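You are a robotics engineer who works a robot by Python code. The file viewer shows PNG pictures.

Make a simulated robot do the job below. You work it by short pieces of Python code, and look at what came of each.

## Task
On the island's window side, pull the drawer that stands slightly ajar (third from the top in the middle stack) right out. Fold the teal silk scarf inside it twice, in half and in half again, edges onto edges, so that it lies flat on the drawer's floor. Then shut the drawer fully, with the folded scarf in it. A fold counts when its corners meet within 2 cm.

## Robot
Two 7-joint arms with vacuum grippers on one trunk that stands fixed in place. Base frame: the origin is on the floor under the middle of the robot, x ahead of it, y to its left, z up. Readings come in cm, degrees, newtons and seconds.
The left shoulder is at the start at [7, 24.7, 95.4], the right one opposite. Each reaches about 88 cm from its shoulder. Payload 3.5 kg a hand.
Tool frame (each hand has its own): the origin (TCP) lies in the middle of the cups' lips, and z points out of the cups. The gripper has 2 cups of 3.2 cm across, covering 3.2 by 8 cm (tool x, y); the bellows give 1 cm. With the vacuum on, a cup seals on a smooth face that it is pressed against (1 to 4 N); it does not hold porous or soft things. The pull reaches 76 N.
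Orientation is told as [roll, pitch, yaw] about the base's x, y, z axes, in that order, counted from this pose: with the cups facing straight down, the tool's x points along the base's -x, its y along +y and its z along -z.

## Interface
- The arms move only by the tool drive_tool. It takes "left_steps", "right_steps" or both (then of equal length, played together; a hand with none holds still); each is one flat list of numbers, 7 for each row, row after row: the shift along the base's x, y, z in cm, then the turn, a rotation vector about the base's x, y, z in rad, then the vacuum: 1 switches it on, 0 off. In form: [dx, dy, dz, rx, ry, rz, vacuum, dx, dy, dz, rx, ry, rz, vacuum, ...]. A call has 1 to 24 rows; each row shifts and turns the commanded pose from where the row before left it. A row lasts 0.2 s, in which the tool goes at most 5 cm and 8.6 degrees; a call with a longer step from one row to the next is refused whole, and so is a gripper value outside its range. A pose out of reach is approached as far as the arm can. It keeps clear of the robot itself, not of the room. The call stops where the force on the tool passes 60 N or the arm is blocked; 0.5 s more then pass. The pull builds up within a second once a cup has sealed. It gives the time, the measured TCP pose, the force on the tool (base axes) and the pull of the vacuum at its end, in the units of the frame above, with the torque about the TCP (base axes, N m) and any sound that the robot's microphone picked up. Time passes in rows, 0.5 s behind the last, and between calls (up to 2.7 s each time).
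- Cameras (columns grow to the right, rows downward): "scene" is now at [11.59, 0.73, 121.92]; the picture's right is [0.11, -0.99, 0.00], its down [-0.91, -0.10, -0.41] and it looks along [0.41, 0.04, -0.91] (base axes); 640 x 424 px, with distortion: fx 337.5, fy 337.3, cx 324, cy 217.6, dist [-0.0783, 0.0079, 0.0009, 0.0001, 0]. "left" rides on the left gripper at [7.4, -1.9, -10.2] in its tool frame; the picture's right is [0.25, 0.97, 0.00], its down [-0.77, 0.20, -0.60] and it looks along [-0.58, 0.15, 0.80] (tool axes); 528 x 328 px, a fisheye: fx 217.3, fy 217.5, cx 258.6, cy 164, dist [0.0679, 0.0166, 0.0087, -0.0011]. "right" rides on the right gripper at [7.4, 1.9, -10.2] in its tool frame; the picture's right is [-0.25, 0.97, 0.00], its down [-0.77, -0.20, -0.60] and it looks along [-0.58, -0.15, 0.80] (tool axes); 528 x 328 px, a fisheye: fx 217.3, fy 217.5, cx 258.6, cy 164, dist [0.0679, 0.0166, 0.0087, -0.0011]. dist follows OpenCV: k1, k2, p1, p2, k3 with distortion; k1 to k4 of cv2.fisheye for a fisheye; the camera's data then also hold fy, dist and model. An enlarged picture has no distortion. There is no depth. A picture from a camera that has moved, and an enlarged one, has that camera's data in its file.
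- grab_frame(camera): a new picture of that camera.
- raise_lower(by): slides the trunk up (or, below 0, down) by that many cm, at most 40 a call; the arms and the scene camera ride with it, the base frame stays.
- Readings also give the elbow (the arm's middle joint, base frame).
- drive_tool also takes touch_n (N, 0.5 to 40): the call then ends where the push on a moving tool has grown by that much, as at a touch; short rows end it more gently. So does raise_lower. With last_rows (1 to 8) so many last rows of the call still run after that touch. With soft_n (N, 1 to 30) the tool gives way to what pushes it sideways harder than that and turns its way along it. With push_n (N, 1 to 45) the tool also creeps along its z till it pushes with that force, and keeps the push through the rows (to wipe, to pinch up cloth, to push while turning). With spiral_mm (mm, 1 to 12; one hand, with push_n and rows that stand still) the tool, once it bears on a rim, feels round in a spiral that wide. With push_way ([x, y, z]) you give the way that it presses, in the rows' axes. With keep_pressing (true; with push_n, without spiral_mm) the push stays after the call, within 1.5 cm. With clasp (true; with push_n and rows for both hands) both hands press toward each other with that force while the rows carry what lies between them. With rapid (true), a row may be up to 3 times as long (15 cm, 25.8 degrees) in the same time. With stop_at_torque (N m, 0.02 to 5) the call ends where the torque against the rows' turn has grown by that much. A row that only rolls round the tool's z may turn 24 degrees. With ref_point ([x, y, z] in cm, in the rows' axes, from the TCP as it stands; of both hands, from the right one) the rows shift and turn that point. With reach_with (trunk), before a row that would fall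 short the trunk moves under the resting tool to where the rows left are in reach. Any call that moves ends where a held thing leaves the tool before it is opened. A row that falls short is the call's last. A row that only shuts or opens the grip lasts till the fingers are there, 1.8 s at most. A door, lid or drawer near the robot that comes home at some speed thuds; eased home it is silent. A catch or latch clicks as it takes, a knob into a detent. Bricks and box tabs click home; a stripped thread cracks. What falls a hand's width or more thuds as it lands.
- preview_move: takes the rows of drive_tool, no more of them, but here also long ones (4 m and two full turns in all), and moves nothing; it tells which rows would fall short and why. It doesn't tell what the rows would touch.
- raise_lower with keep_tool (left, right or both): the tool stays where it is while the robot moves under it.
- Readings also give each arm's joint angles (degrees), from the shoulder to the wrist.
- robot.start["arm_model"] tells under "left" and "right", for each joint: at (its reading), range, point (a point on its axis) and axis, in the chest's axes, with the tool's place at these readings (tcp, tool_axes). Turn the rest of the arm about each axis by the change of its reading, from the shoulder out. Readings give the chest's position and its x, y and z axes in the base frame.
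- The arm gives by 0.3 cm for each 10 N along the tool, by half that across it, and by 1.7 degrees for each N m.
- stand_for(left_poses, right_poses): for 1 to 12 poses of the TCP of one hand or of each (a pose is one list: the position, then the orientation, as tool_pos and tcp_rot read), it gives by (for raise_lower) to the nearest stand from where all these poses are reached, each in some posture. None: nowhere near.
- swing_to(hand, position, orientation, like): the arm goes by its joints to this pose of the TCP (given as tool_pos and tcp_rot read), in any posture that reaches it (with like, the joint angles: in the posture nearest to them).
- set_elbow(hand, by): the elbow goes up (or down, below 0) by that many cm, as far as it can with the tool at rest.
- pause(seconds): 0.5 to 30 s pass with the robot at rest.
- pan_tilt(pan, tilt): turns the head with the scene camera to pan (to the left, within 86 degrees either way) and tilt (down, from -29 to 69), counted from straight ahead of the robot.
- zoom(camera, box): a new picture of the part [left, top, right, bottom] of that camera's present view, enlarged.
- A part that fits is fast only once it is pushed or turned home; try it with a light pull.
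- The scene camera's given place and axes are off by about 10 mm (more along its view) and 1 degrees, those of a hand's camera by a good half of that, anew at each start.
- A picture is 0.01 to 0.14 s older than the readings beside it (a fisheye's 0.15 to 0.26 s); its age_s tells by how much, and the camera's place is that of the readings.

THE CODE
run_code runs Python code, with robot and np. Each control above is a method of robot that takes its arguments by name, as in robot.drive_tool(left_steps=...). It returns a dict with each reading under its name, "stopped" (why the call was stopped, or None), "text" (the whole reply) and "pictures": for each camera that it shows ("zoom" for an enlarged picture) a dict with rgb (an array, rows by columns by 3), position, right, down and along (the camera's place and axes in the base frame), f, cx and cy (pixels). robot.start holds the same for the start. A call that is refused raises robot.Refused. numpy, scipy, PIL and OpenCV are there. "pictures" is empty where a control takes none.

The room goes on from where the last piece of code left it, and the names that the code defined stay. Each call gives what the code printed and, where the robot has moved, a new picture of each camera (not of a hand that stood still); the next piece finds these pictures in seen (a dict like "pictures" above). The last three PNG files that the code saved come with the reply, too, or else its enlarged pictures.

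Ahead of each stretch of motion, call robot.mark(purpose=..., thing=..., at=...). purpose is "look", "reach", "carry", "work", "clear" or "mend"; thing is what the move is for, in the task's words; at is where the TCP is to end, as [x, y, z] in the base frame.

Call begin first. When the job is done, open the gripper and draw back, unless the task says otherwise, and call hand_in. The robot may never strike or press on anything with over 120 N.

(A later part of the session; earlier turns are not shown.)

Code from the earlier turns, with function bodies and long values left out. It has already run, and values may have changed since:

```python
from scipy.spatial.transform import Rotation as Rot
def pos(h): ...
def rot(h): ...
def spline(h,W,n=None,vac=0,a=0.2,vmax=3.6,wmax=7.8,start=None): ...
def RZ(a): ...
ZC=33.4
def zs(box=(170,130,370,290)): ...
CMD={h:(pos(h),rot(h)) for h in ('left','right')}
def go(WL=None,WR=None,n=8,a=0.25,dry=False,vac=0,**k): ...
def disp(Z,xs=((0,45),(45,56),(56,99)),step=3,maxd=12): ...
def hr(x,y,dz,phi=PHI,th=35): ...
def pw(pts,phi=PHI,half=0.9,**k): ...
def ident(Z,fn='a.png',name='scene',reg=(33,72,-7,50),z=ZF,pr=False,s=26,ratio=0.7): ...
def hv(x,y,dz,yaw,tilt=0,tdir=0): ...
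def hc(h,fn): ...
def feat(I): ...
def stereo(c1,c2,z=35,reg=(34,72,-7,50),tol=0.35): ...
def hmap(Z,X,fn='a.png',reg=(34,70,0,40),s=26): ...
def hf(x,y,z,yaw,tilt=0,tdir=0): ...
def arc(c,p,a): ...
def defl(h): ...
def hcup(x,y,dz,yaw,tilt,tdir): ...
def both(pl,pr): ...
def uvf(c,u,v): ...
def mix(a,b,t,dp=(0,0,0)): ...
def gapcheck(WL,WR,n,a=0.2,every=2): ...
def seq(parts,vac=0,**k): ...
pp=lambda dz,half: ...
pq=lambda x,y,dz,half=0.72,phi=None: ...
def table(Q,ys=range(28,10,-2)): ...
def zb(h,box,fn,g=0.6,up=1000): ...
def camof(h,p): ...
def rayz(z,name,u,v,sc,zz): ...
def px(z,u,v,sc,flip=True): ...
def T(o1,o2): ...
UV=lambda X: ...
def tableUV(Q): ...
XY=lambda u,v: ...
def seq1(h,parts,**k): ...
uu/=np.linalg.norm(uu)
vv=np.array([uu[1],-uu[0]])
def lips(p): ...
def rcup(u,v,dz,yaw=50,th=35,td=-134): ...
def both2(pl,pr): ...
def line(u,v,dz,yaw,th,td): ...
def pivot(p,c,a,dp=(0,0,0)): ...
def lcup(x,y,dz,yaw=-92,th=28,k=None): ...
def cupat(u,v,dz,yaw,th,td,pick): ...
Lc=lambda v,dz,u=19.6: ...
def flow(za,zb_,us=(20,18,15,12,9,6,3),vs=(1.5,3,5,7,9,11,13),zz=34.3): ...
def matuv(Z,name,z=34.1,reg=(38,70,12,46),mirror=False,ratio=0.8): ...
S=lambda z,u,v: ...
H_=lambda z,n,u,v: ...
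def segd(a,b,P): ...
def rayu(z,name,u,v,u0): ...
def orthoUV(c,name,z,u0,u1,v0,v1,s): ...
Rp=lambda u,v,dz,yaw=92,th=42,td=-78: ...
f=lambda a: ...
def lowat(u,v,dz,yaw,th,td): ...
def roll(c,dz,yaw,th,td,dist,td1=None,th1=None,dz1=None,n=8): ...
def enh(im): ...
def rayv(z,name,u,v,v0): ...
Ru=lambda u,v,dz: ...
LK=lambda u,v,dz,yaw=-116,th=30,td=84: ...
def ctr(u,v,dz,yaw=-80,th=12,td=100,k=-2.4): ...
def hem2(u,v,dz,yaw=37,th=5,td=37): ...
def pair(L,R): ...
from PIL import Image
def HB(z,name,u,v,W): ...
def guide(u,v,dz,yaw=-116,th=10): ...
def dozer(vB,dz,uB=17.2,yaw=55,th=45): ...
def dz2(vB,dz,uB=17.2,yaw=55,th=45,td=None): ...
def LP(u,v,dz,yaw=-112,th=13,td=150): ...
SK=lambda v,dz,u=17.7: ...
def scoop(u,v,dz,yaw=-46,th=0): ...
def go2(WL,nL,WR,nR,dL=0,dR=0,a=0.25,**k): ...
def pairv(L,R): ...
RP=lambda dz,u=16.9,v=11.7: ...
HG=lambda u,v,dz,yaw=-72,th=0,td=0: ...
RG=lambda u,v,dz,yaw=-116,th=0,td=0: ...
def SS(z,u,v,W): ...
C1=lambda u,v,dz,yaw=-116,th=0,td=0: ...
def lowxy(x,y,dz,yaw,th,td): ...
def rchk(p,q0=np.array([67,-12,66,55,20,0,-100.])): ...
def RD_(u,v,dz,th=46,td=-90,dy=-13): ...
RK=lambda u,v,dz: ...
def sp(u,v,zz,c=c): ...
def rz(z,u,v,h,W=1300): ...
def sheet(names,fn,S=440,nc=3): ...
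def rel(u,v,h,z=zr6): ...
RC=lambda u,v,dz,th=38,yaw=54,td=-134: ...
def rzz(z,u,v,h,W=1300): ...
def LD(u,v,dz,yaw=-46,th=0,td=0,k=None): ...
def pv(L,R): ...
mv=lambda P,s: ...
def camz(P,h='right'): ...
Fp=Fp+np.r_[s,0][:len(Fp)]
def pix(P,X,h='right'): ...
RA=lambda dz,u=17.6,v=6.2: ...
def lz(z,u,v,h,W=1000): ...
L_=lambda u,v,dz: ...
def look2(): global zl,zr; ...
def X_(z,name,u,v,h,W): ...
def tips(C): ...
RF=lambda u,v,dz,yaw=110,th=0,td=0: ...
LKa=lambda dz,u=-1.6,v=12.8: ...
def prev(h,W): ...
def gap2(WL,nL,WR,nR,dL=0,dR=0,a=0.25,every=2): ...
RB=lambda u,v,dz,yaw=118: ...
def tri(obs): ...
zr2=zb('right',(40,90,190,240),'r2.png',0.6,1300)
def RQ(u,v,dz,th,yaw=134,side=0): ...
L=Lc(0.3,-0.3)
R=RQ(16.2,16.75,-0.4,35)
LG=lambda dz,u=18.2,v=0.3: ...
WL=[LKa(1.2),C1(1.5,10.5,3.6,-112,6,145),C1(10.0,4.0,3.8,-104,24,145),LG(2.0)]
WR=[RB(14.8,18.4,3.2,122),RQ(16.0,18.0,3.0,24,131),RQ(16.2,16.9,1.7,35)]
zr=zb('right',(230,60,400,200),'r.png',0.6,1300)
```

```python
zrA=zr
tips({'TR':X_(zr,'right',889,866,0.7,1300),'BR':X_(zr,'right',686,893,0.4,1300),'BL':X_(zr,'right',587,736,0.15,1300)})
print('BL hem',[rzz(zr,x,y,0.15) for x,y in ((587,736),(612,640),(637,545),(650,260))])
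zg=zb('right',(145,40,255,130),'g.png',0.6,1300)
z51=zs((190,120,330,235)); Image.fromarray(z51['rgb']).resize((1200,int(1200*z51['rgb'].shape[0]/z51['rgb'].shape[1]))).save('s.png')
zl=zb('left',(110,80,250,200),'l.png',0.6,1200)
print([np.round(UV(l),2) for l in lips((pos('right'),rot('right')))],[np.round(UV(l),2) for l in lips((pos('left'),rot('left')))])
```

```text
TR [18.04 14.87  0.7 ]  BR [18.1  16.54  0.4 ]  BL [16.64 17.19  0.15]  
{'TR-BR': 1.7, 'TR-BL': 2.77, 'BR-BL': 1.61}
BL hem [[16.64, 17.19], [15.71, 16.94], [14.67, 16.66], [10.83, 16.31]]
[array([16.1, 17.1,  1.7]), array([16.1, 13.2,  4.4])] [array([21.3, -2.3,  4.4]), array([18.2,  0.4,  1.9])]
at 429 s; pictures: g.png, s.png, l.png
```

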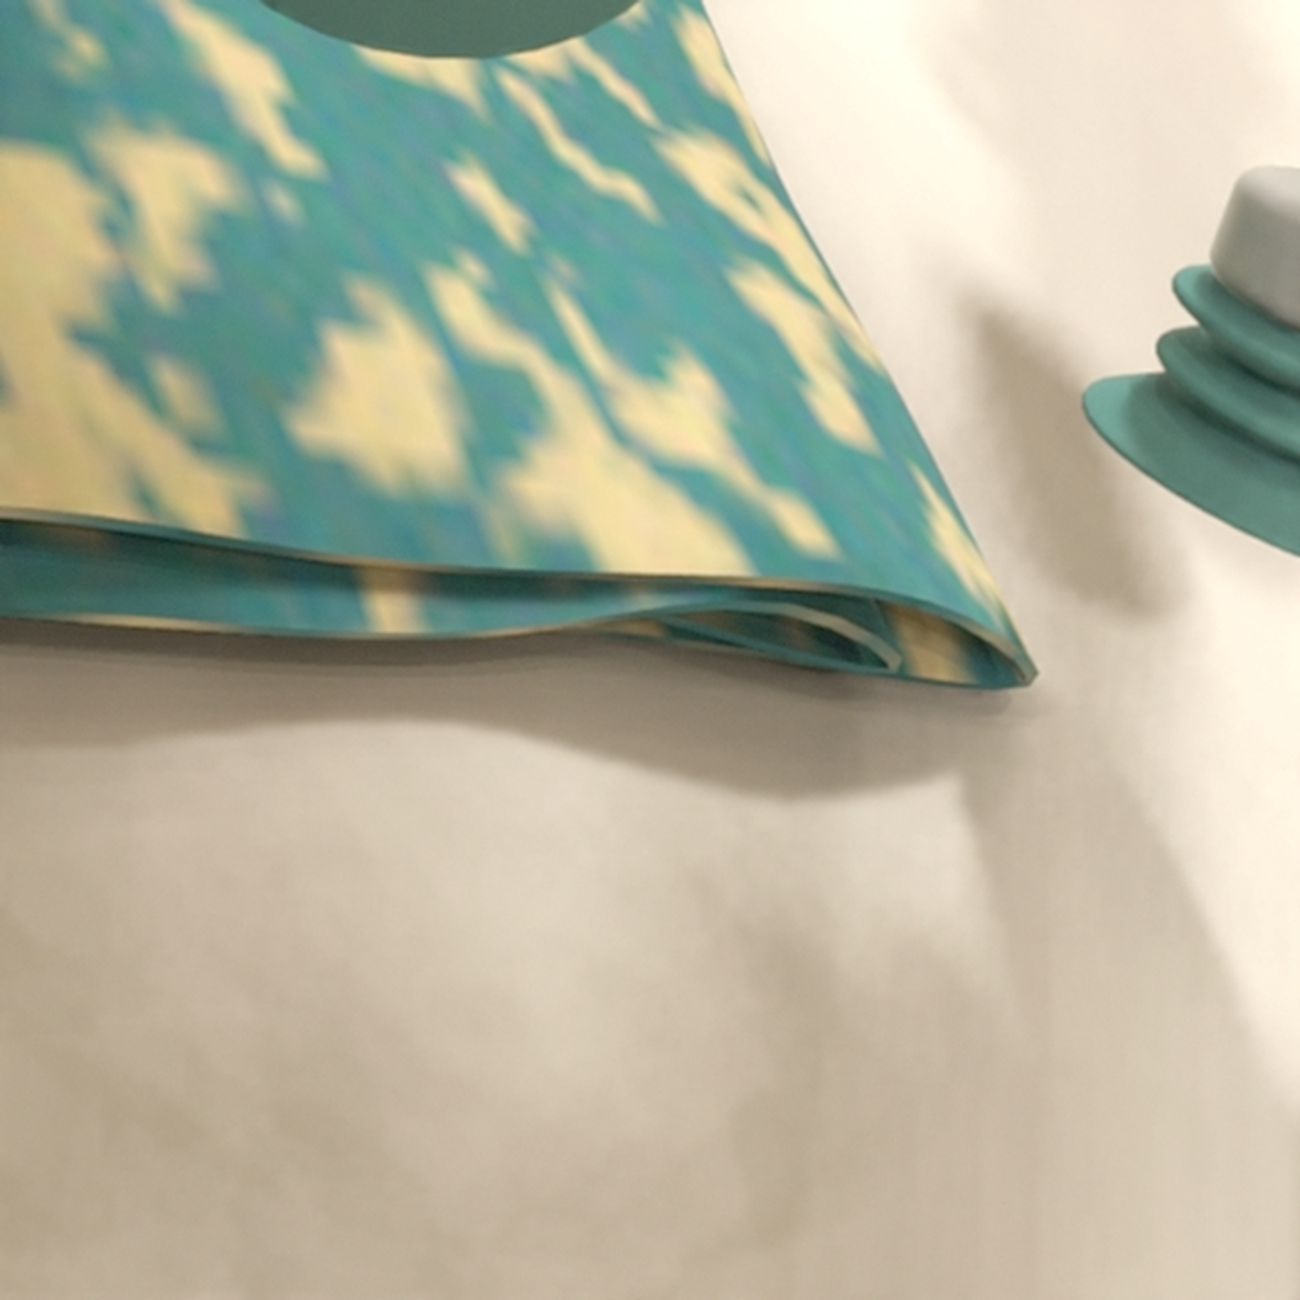

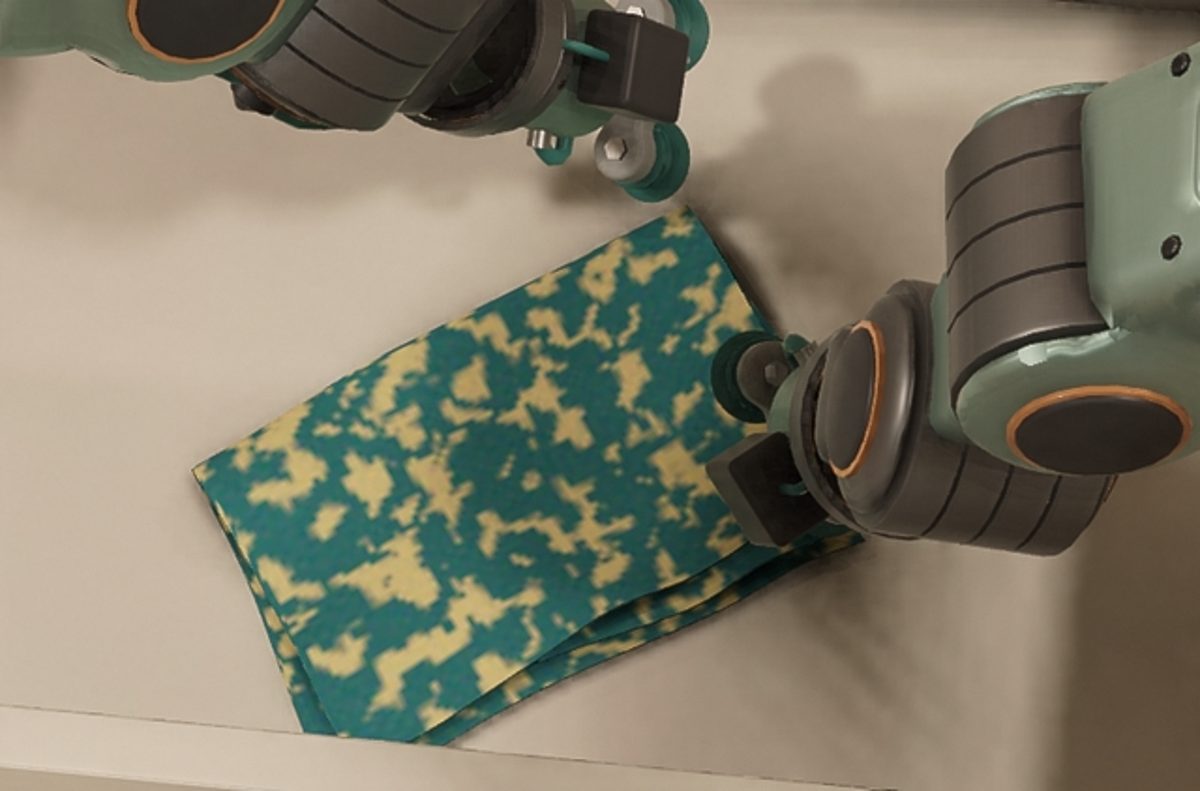

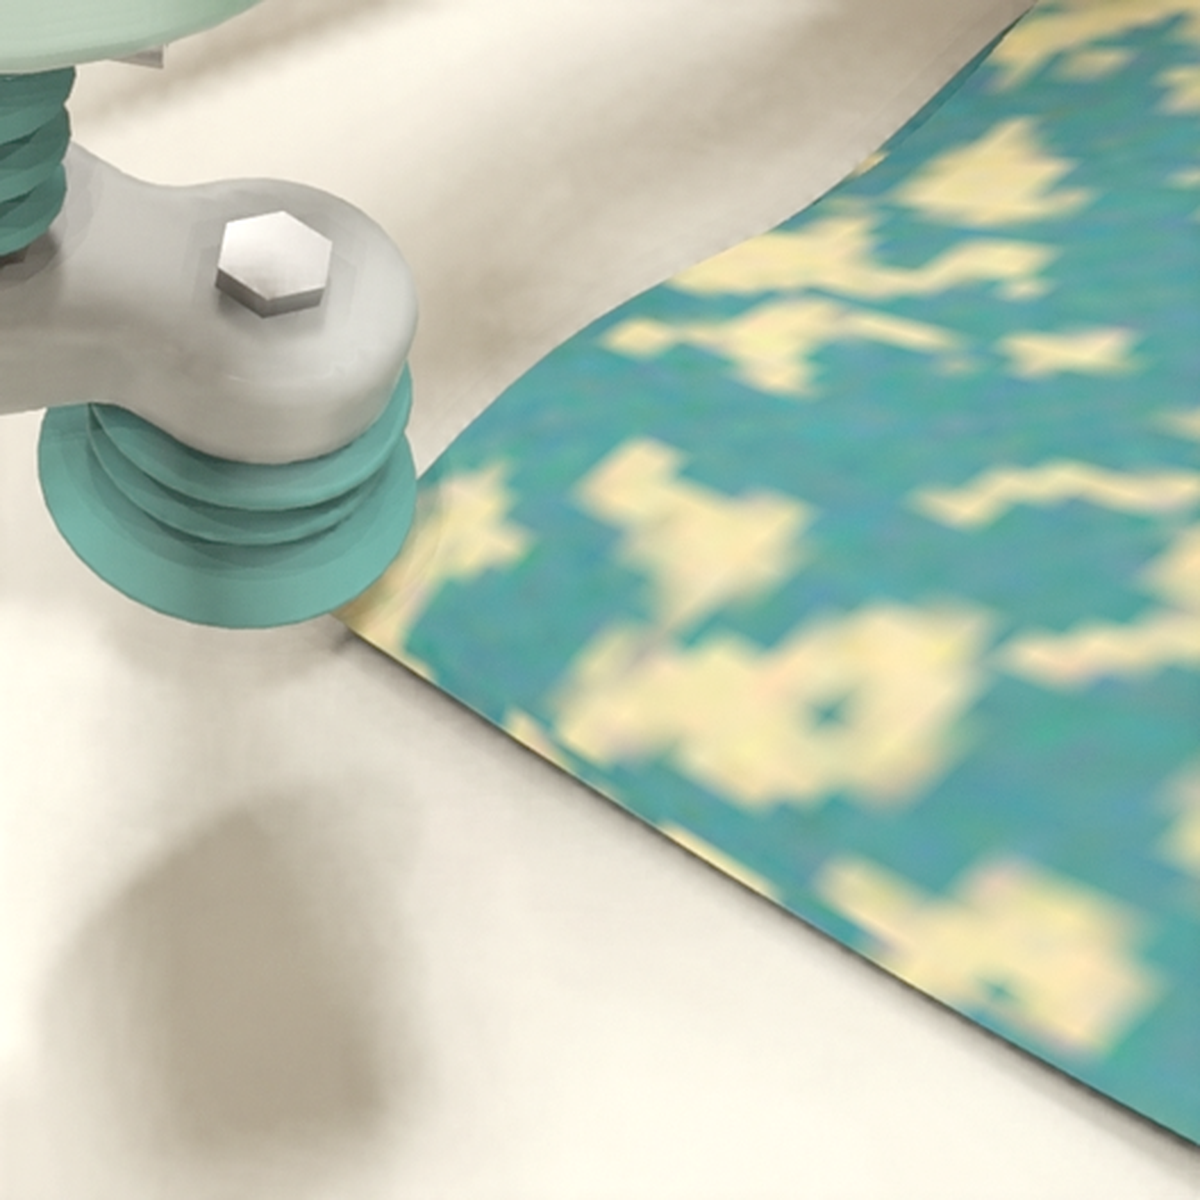

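```python
print('crest L',[lz(zl,x,y,0.25,1200) for x,y in ((335,615),(520,742),(780,905),(1195,1145))])
print('G',rzz(zg,1036,677,0.2),"G'",rzz(zg,898,664,0.3))
X,e=tri([(zg,'right',1036,677,1300),(zr2,'right',1167,490,1300)]); print(UV(X),e)
X,e=tri([(zg,'right',1036,677,1300),(z51,'scene',690,207,1200)]); print(UV(X),e)
```

```text
crest L [[20.29, 1.02], [17.67, 0.61], [15.17, 0.31], [12.59, 0.12]]
G [19.7, 0.73] G' [19.49, 2.92]
[19.8  1.3  0.5] [0.01, 0.01]
[13.   8.2  1.3] [7.91, 7.91]
at 429 s; pictures: none, as the robot has not moved
```

```python
robot.mark(purpose='work',thing='teal silk scarf',at=list(RQ(16.2,16.58,-0.45,35)[0]))
r=go2([LG(-0.3,18.0,0.3)],6,[RQ(16.2,16.62,0.5,35),RQ(16.2,16.58,-0.45,35)],7,0,0)
zr=zb('right',(270,70,390,170),'r.png',0.6,1300)
zg=zb('right',(125,40,255,140),'g.png',0.6,1300)
print([np.round(UV(l),2) for l in lips((pos('right'),rot('right')))],[np.round(UV(l),2) for l in lips((pos('left'),rot('left')))])
```

```text
t 430.3 stopped None chest [-0.07, 0.01, 80.03] []
  left [65.08, 19.89, 35.05] [32.1, -14.2, -104.1] F [0.9, -0.3, 0.9] T [-0.01, 0.04, 0.0] pull 0.1 q [80.2, 33.3, 57.7, 78.2, 17.3, 7.4, -145.6] el [37.4, 42.1, 72.92]
  right [51.67, 13.01, 35.15] [-34.9, -0.3, 134.0] F [-0.4, -0.1, 1.4] T [-0.01, 0.05, -0.04] pull 0.0 q [87.0, -10.8, 43.7, 82.1, 21.0, 23.8, -132.9] el [41.23, -15.58, 75.98]
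[array([16.3, 16.6, -0.4]), array([16.4, 12.7,  2.3])] [array([21. , -2.2,  2.1]), array([17.8,  0.5, -0.4])]
at 430 s; pictures: scene, right, left, r.png, g.png
```

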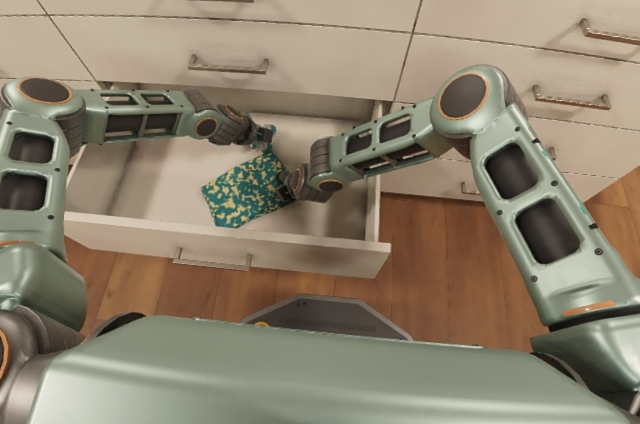

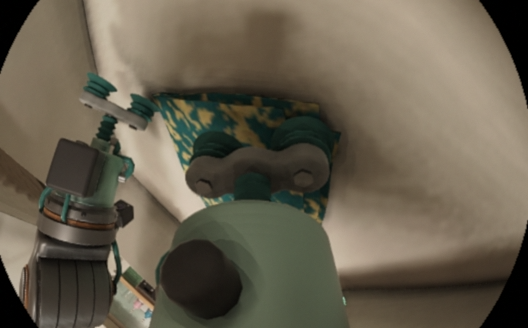

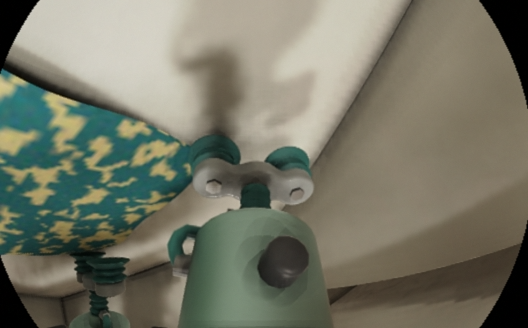

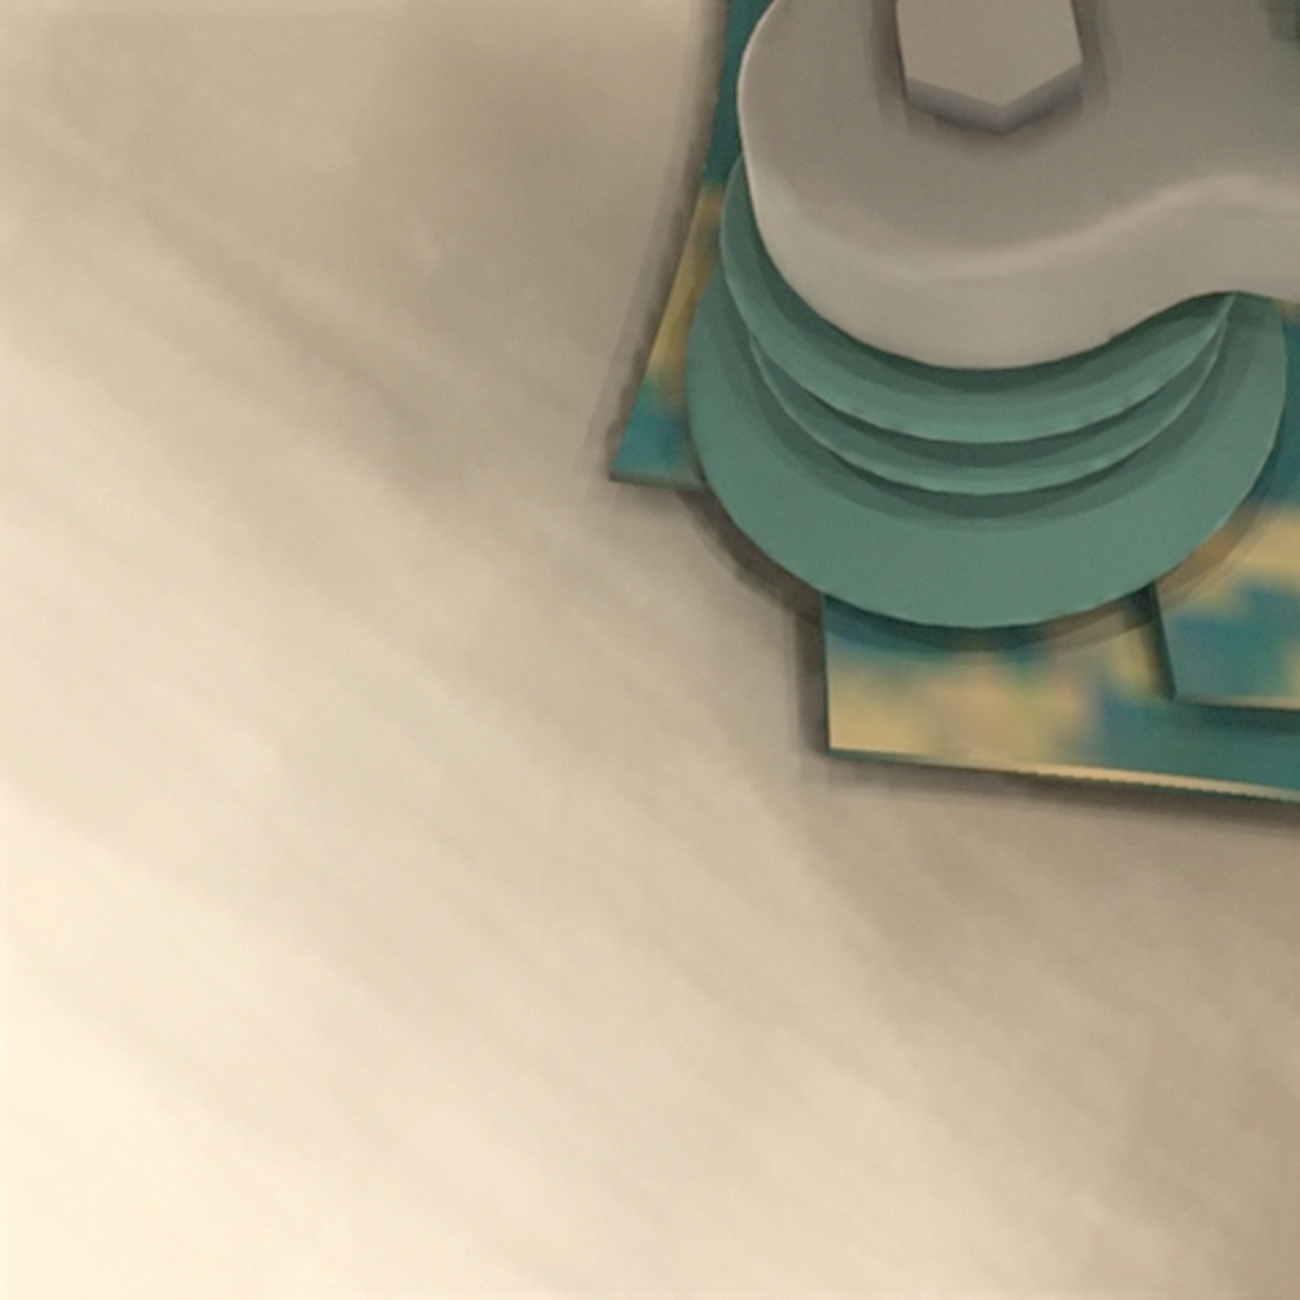

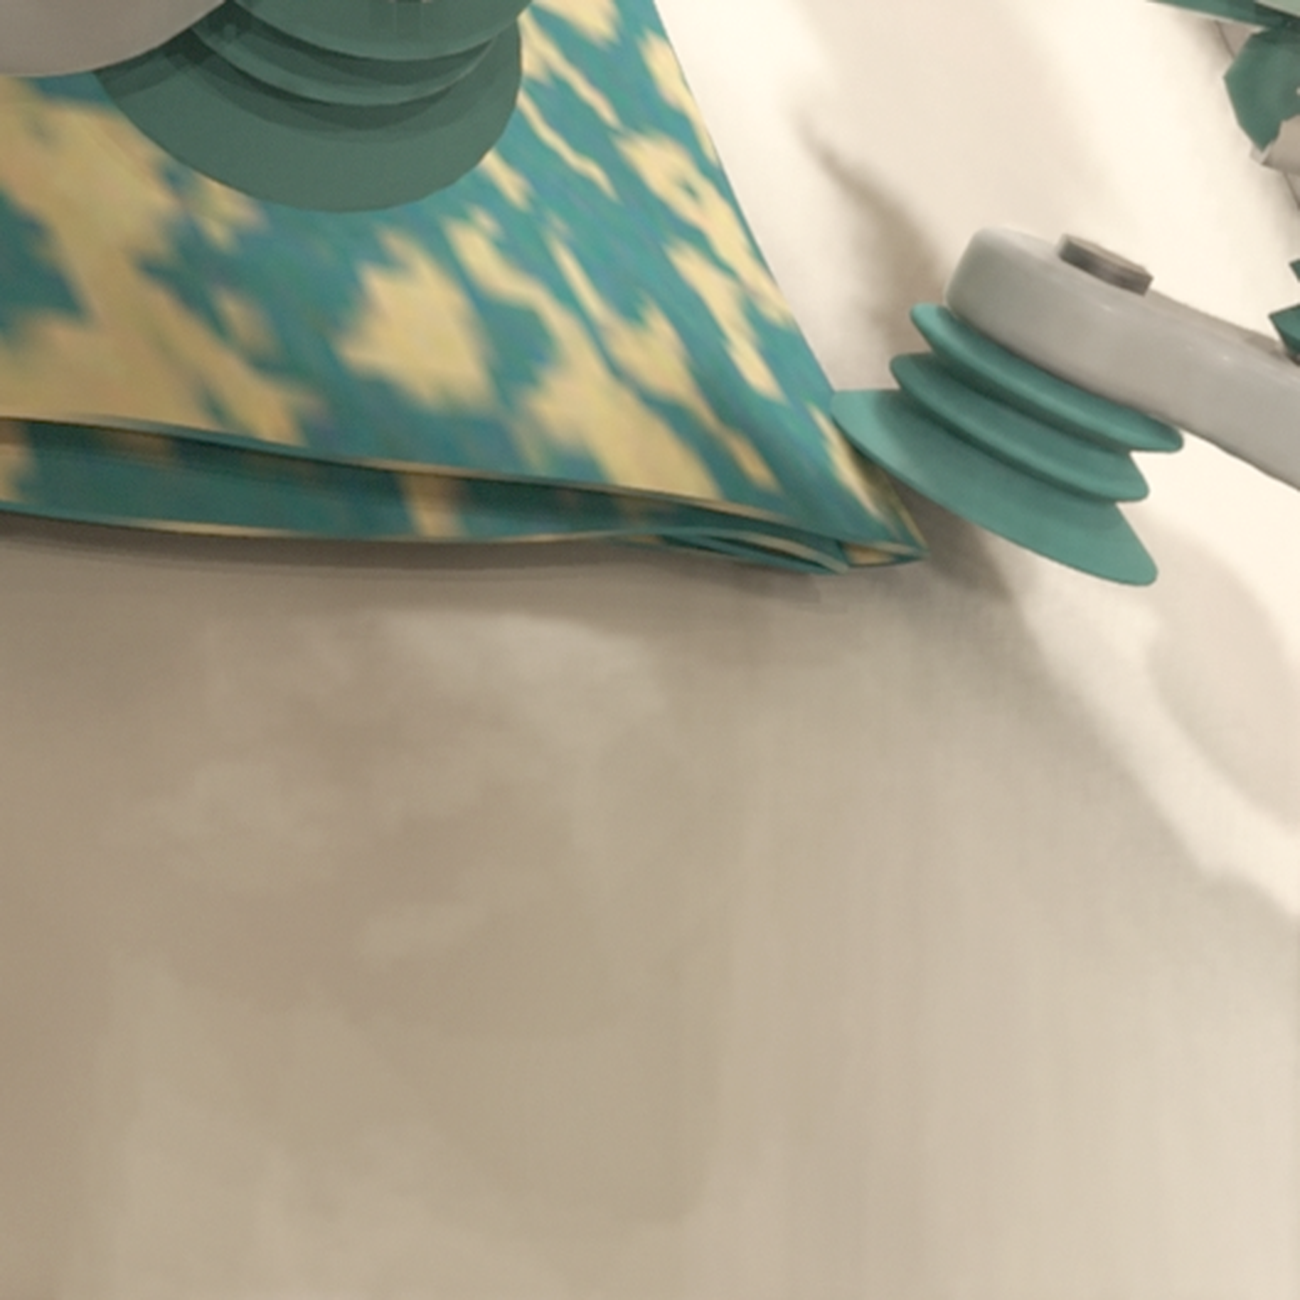

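```python
tips({'TR':X_(zr,'right',1175,697,0.6,1300),'BR':X_(zr,'right',830,750,0.35,1300),'BL':X_(zr,'right',610,477,0.15,1300)})
for h in (0.2,0.5): print('G',rzz(zg,927,553,h),"G'",rzz(zg,847,568,0.25))
zl=zb('left',(0,50,260,260),'l.png',0.6,1200)
z52=zs((190,120,330,235)); Image.fromarray(z52['rgb']).resize((1200,int(1200*z52['rgb'].shape[0]/z52['rgb'].shape[1]))).save('s.png')
```

```text
TR [18.14 14.96  0.6 ]  BR [18.35 16.77  0.35]  BL [16.81 17.71  0.15]  
{'TR-BR': 1.84, 'TR-BL': 3.09, 'BR-BL': 1.82}
G [19.18, 1.44] G' [19.32, 3.21]
G [19.3, 2.09] G' [19.32, 3.21]
at 430 s; pictures: l.png, s.png
```

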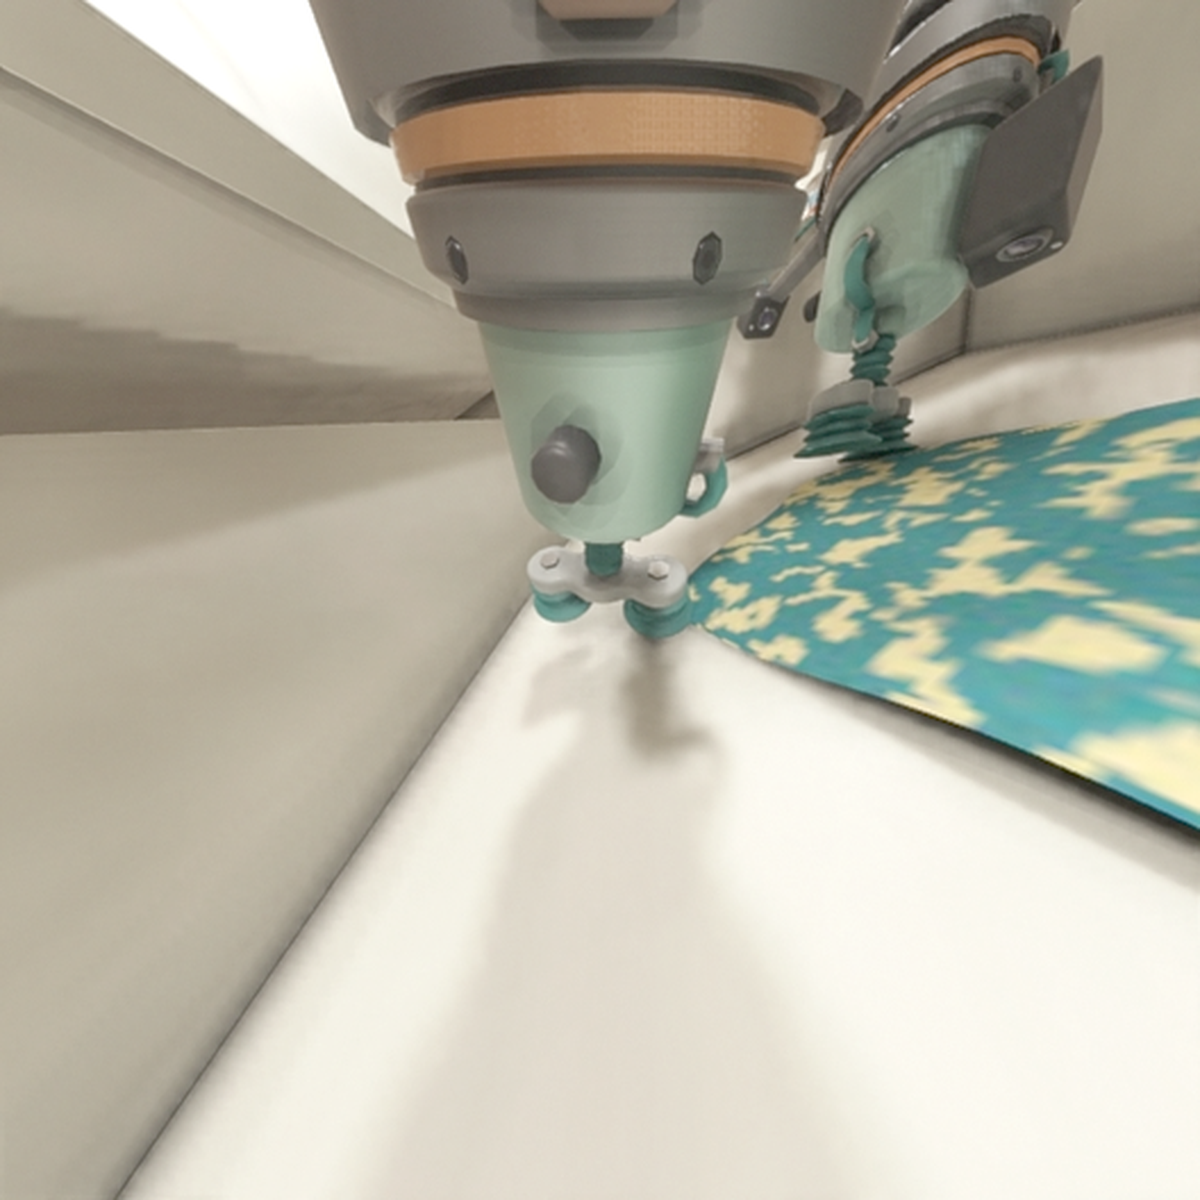

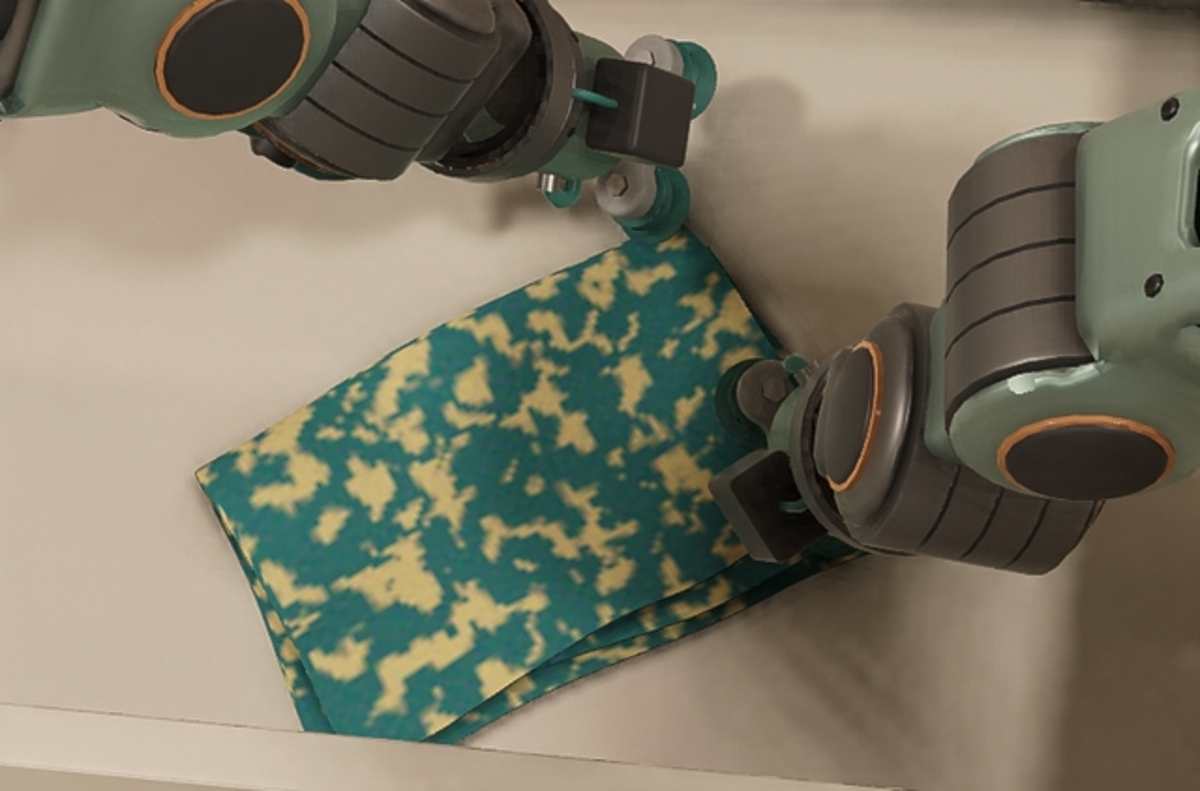

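```python
r=go(None,[RQ(16.65,15.5,-0.5,35)],n=6)
zr=zb('right',(250,60,380,170),'r.png',0.6,1300)
zg=zb('right',(125,40,275,150),'g.png',0.6,1300)
print([np.round(UV(l),2) for l in lips((pos('right'),rot('right')))])
```

```text
t 431.7 stopped None chest [-0.06, 0.01, 80.02] []
  right [52.64, 13.57, 35.23] [-34.9, -0.3, 134.0] F [-1.0, -0.6, -0.6] T [-0.01, 0.01, 0.01] pull 0.2 q [86.8, -11.5, 43.6, 79.6, 20.7, 22.0, -133.3] el [41.54, -15.49, 75.65]
[array([16.6, 15.5, -0.4]), array([16.6, 11.6,  2.4])]
at 432 s; pictures: scene, right, r.png, g.png
```

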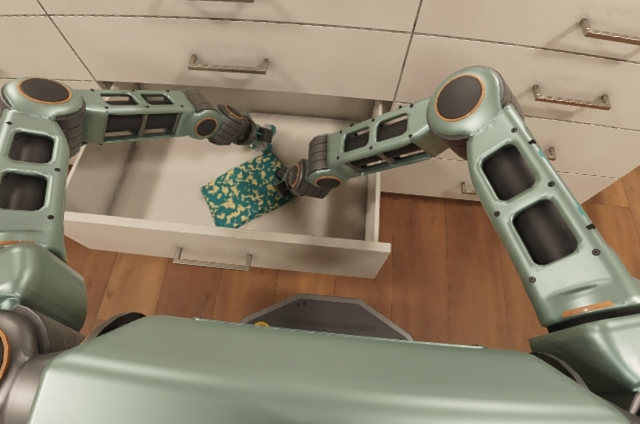

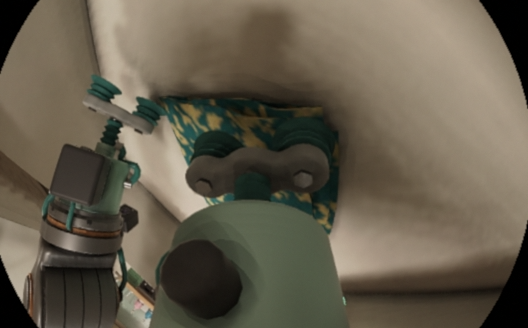

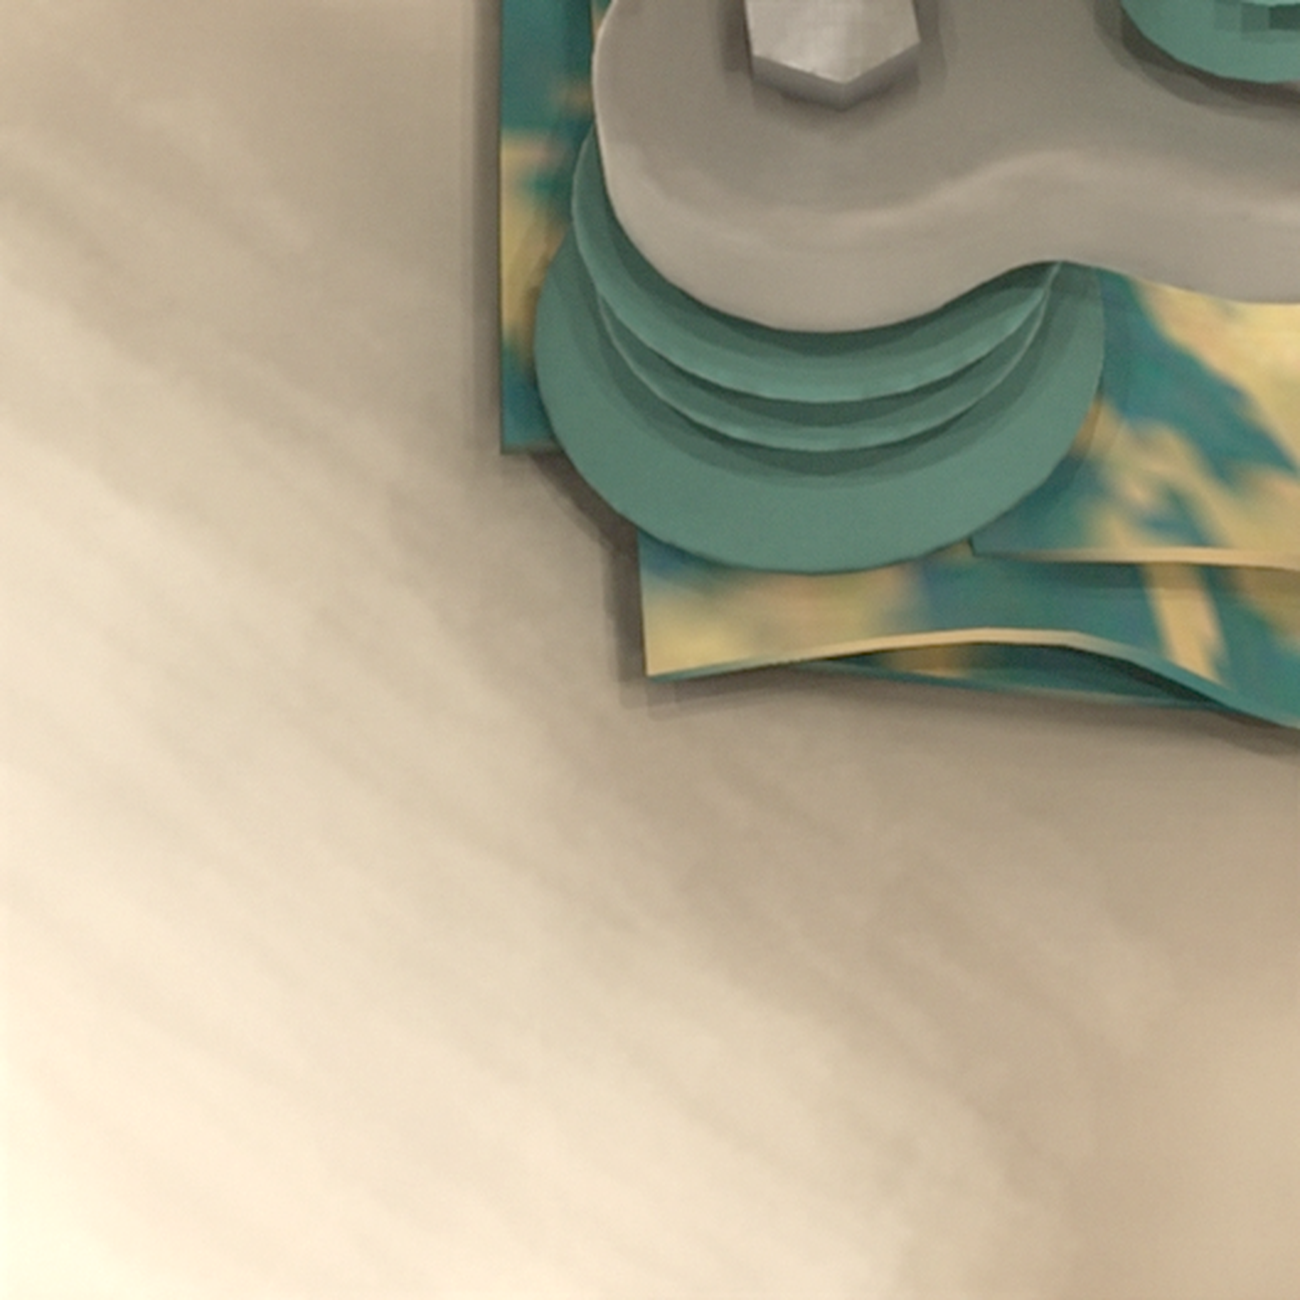

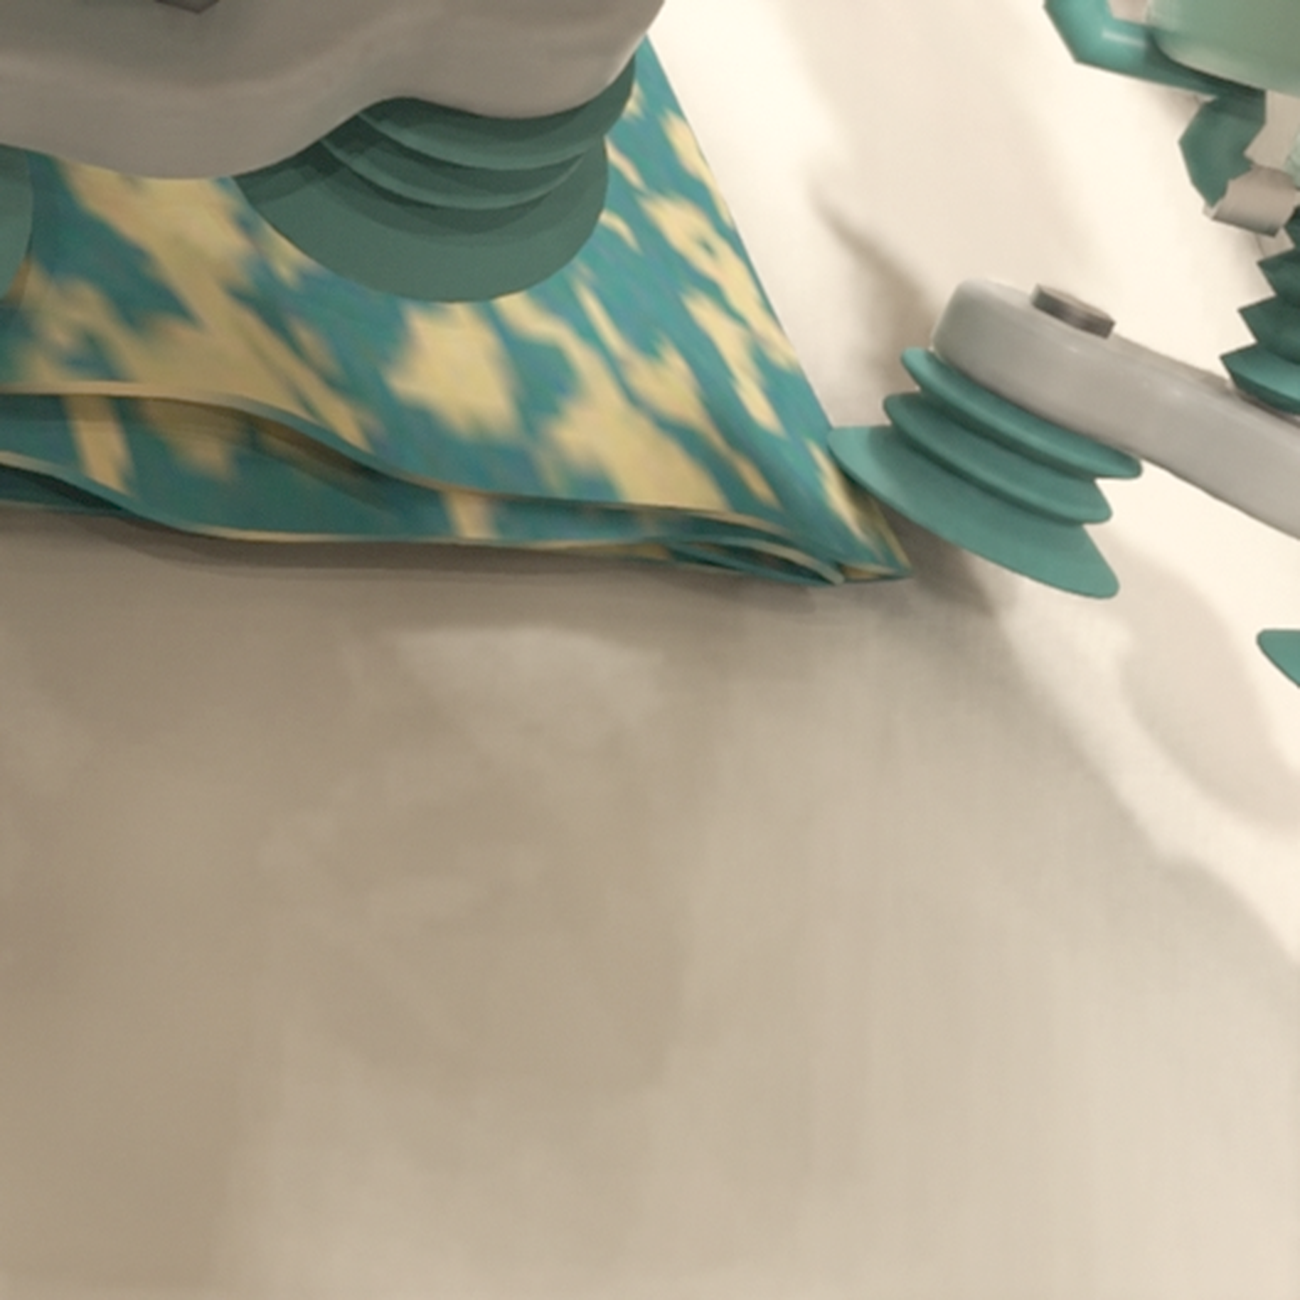

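```python
tips({'TR':X_(zr,'right',972,550,0.9,1300),'BR':X_(zr,'right',648,678,0.35,1300),'BL':X_(zr,'right',502,452,0.15,1300)})
print('TL edge',[rzz(zr,x,y,0.1) for x,y in ((800,665),(1000,690),(1200,708))])
for h in (0.2,): print('G',rzz(zg,910,573,h),"G'",rzz(zg,843,580,0.25))
print(np.round([(zr['position'][:2]-Fp[:2])@uu,(zr['position'][:2]-Fp[:2])@vv,zr['position'][2]-33.3],1))
zr2=zb('right',(270,85,345,135),'r.png',0.5,1300)
z53=zs((190,120,330,235)); Image.fromarray(z53['rgb']).resize((1200,int(1200*z53['rgb'].shape[0]/z53['rgb'].shape[1]))).save('s.png')
```

```text
TR [17.96 14.33  0.9 ]  BR [18.5  16.01  0.35]  BL [17.11 16.65  0.15]  
{'TR-BR': 1.85, 'TR-BL': 2.58, 'BR-BL': 1.54}
TL edge [[18.28, 15.04], [18.4, 13.79], [18.49, 12.37]]
G [19.09, 1.44] G' [19.17, 3.01]
[24.  19.9  9.1]
at 432 s; pictures: r.png, s.png
```

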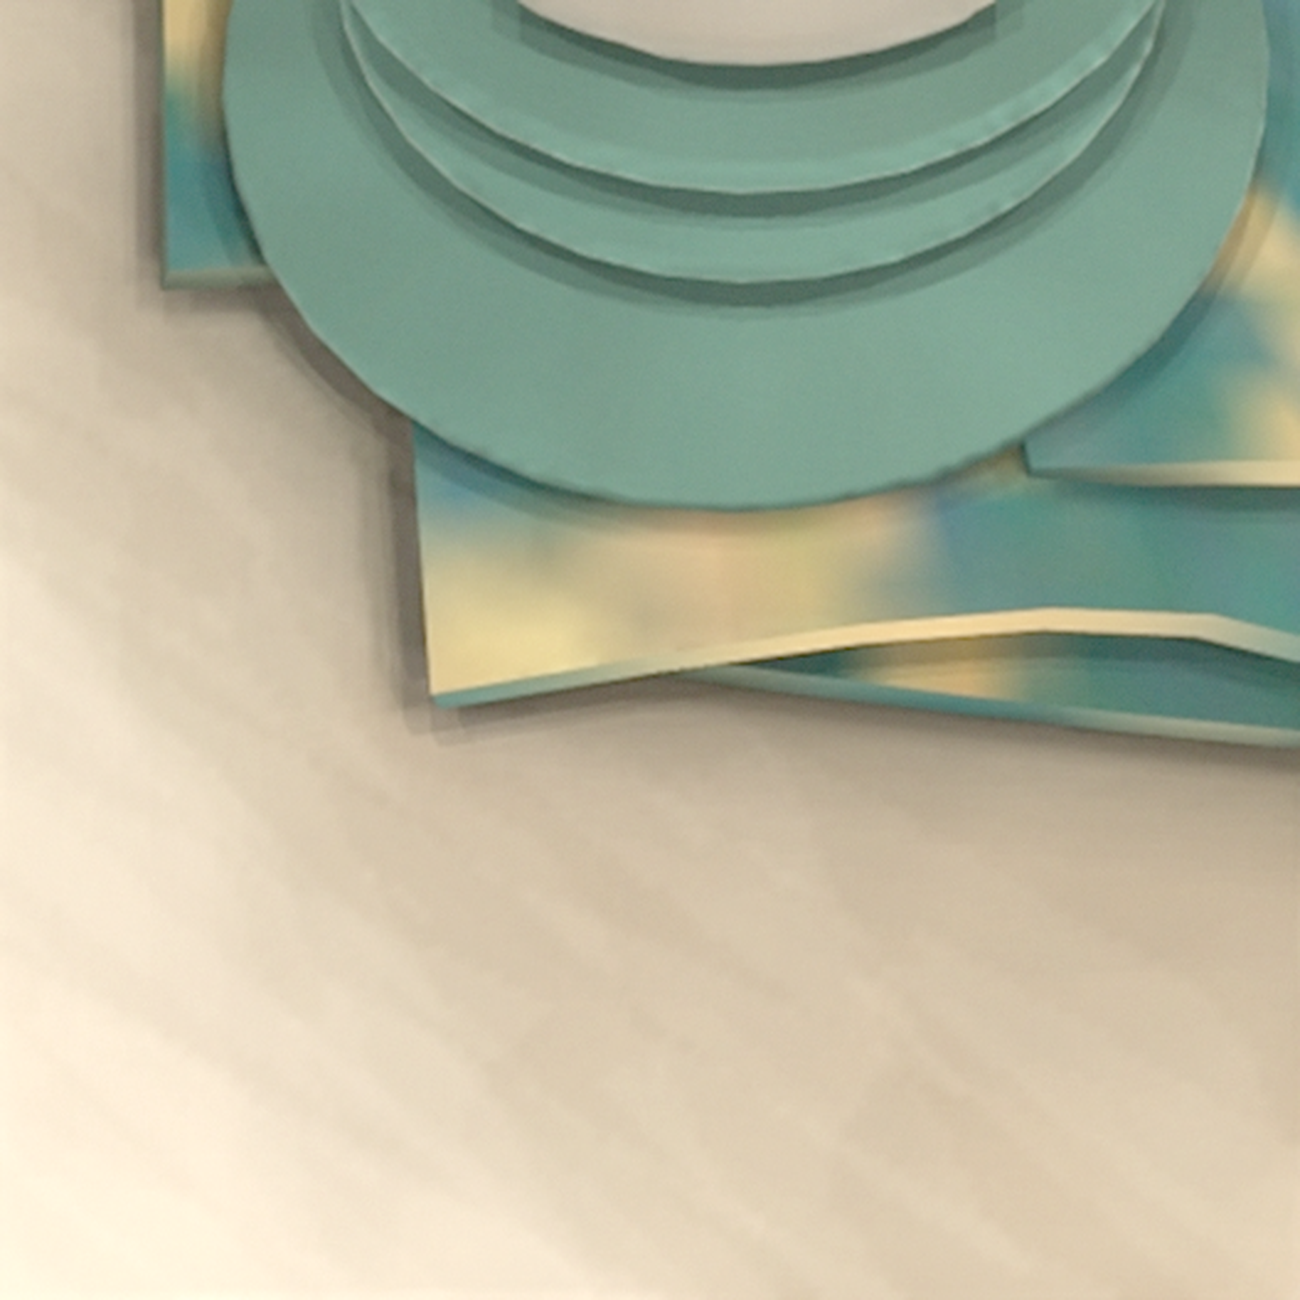

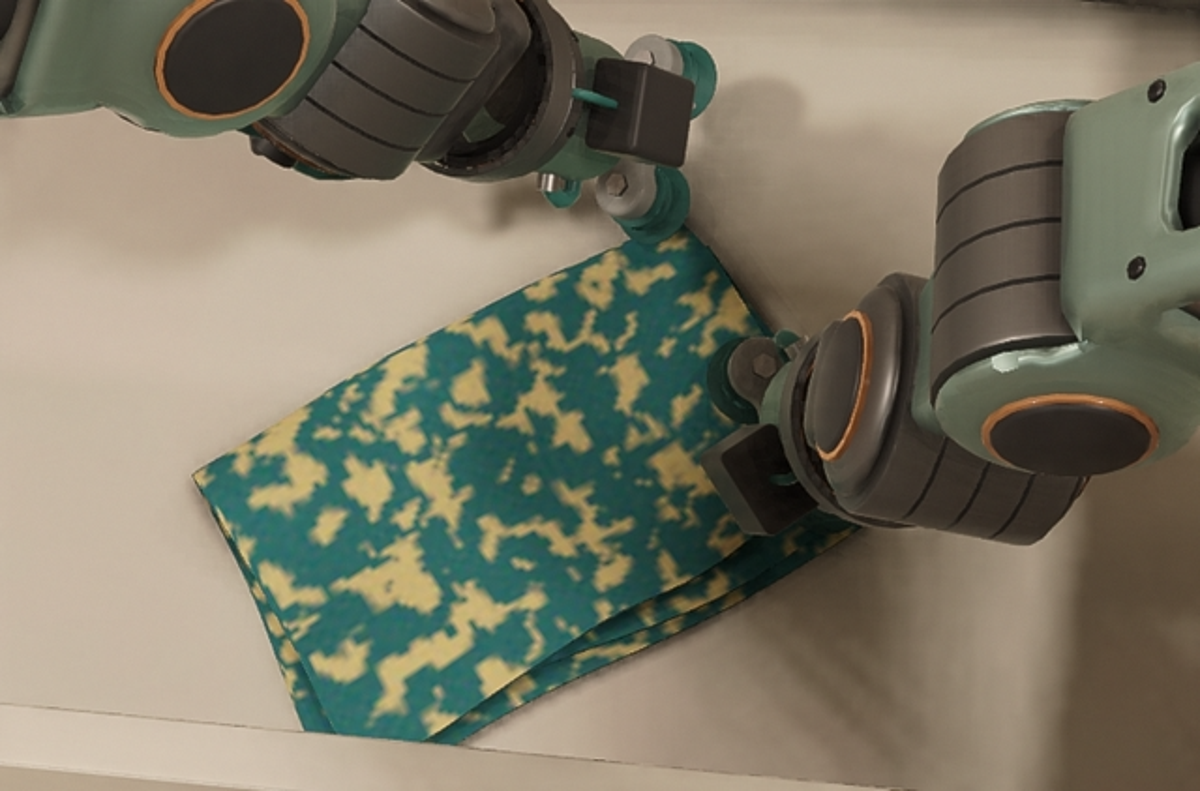

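```python
W=[RQ(16.9,15.15,-0.5,34),RQ(16.95,15.25,-0.5,24),RQ(17.0,15.35,-0.5,12)]
gapcheck([CMD['left']],W,10,every=5)
t=robot.preview_move(right_steps=spline('right',W,n=10,a=0.25,vac=0,start=CMD['right']))['text']
if 'every row' in t:
    r=go(None,W,n=10)
    zr=zb('right',(230,50,380,170),'r.png',0.6,1300)
    zg=zb('right',(95,40,265,170),'g.png',0.6,1300)
    print([np.round(UV(l),2) for l in lips((pos('right'),rot('right')))])
```

```text
5 [65.3 19.9 35.3] [53.3 13.8 34.5] gap 6.0 (5.2, 'h2', 14) (8.4, 'wallR', 9) err 0.0 0.0
10 [65.3 19.9 35.3] [53.5 13.9 33.7] gap 4.5 (5.2, 'h2', 14) (9.8, 'wallR', 9) err 0.0 0.0
every row is in reach
t 434.0 stopped None chest [-0.06, 0.01, 80.03] []
  right [53.5, 13.66, 33.74] [-12.0, -0.5, 134.0] F [-0.5, 0.2, 0.3] T [-0.01, -0.02, -0.01] pull 0.1 q [84.8, -22.8, 42.1, 55.4, 38.4, -11.5, -133.4] el [38.7, -8.74, 74.68]
[array([17.2, 15.5, -0.4]), array([17.2, 10.8,  0.6])]
at 434 s; pictures: scene, right, r.png, g.png
```

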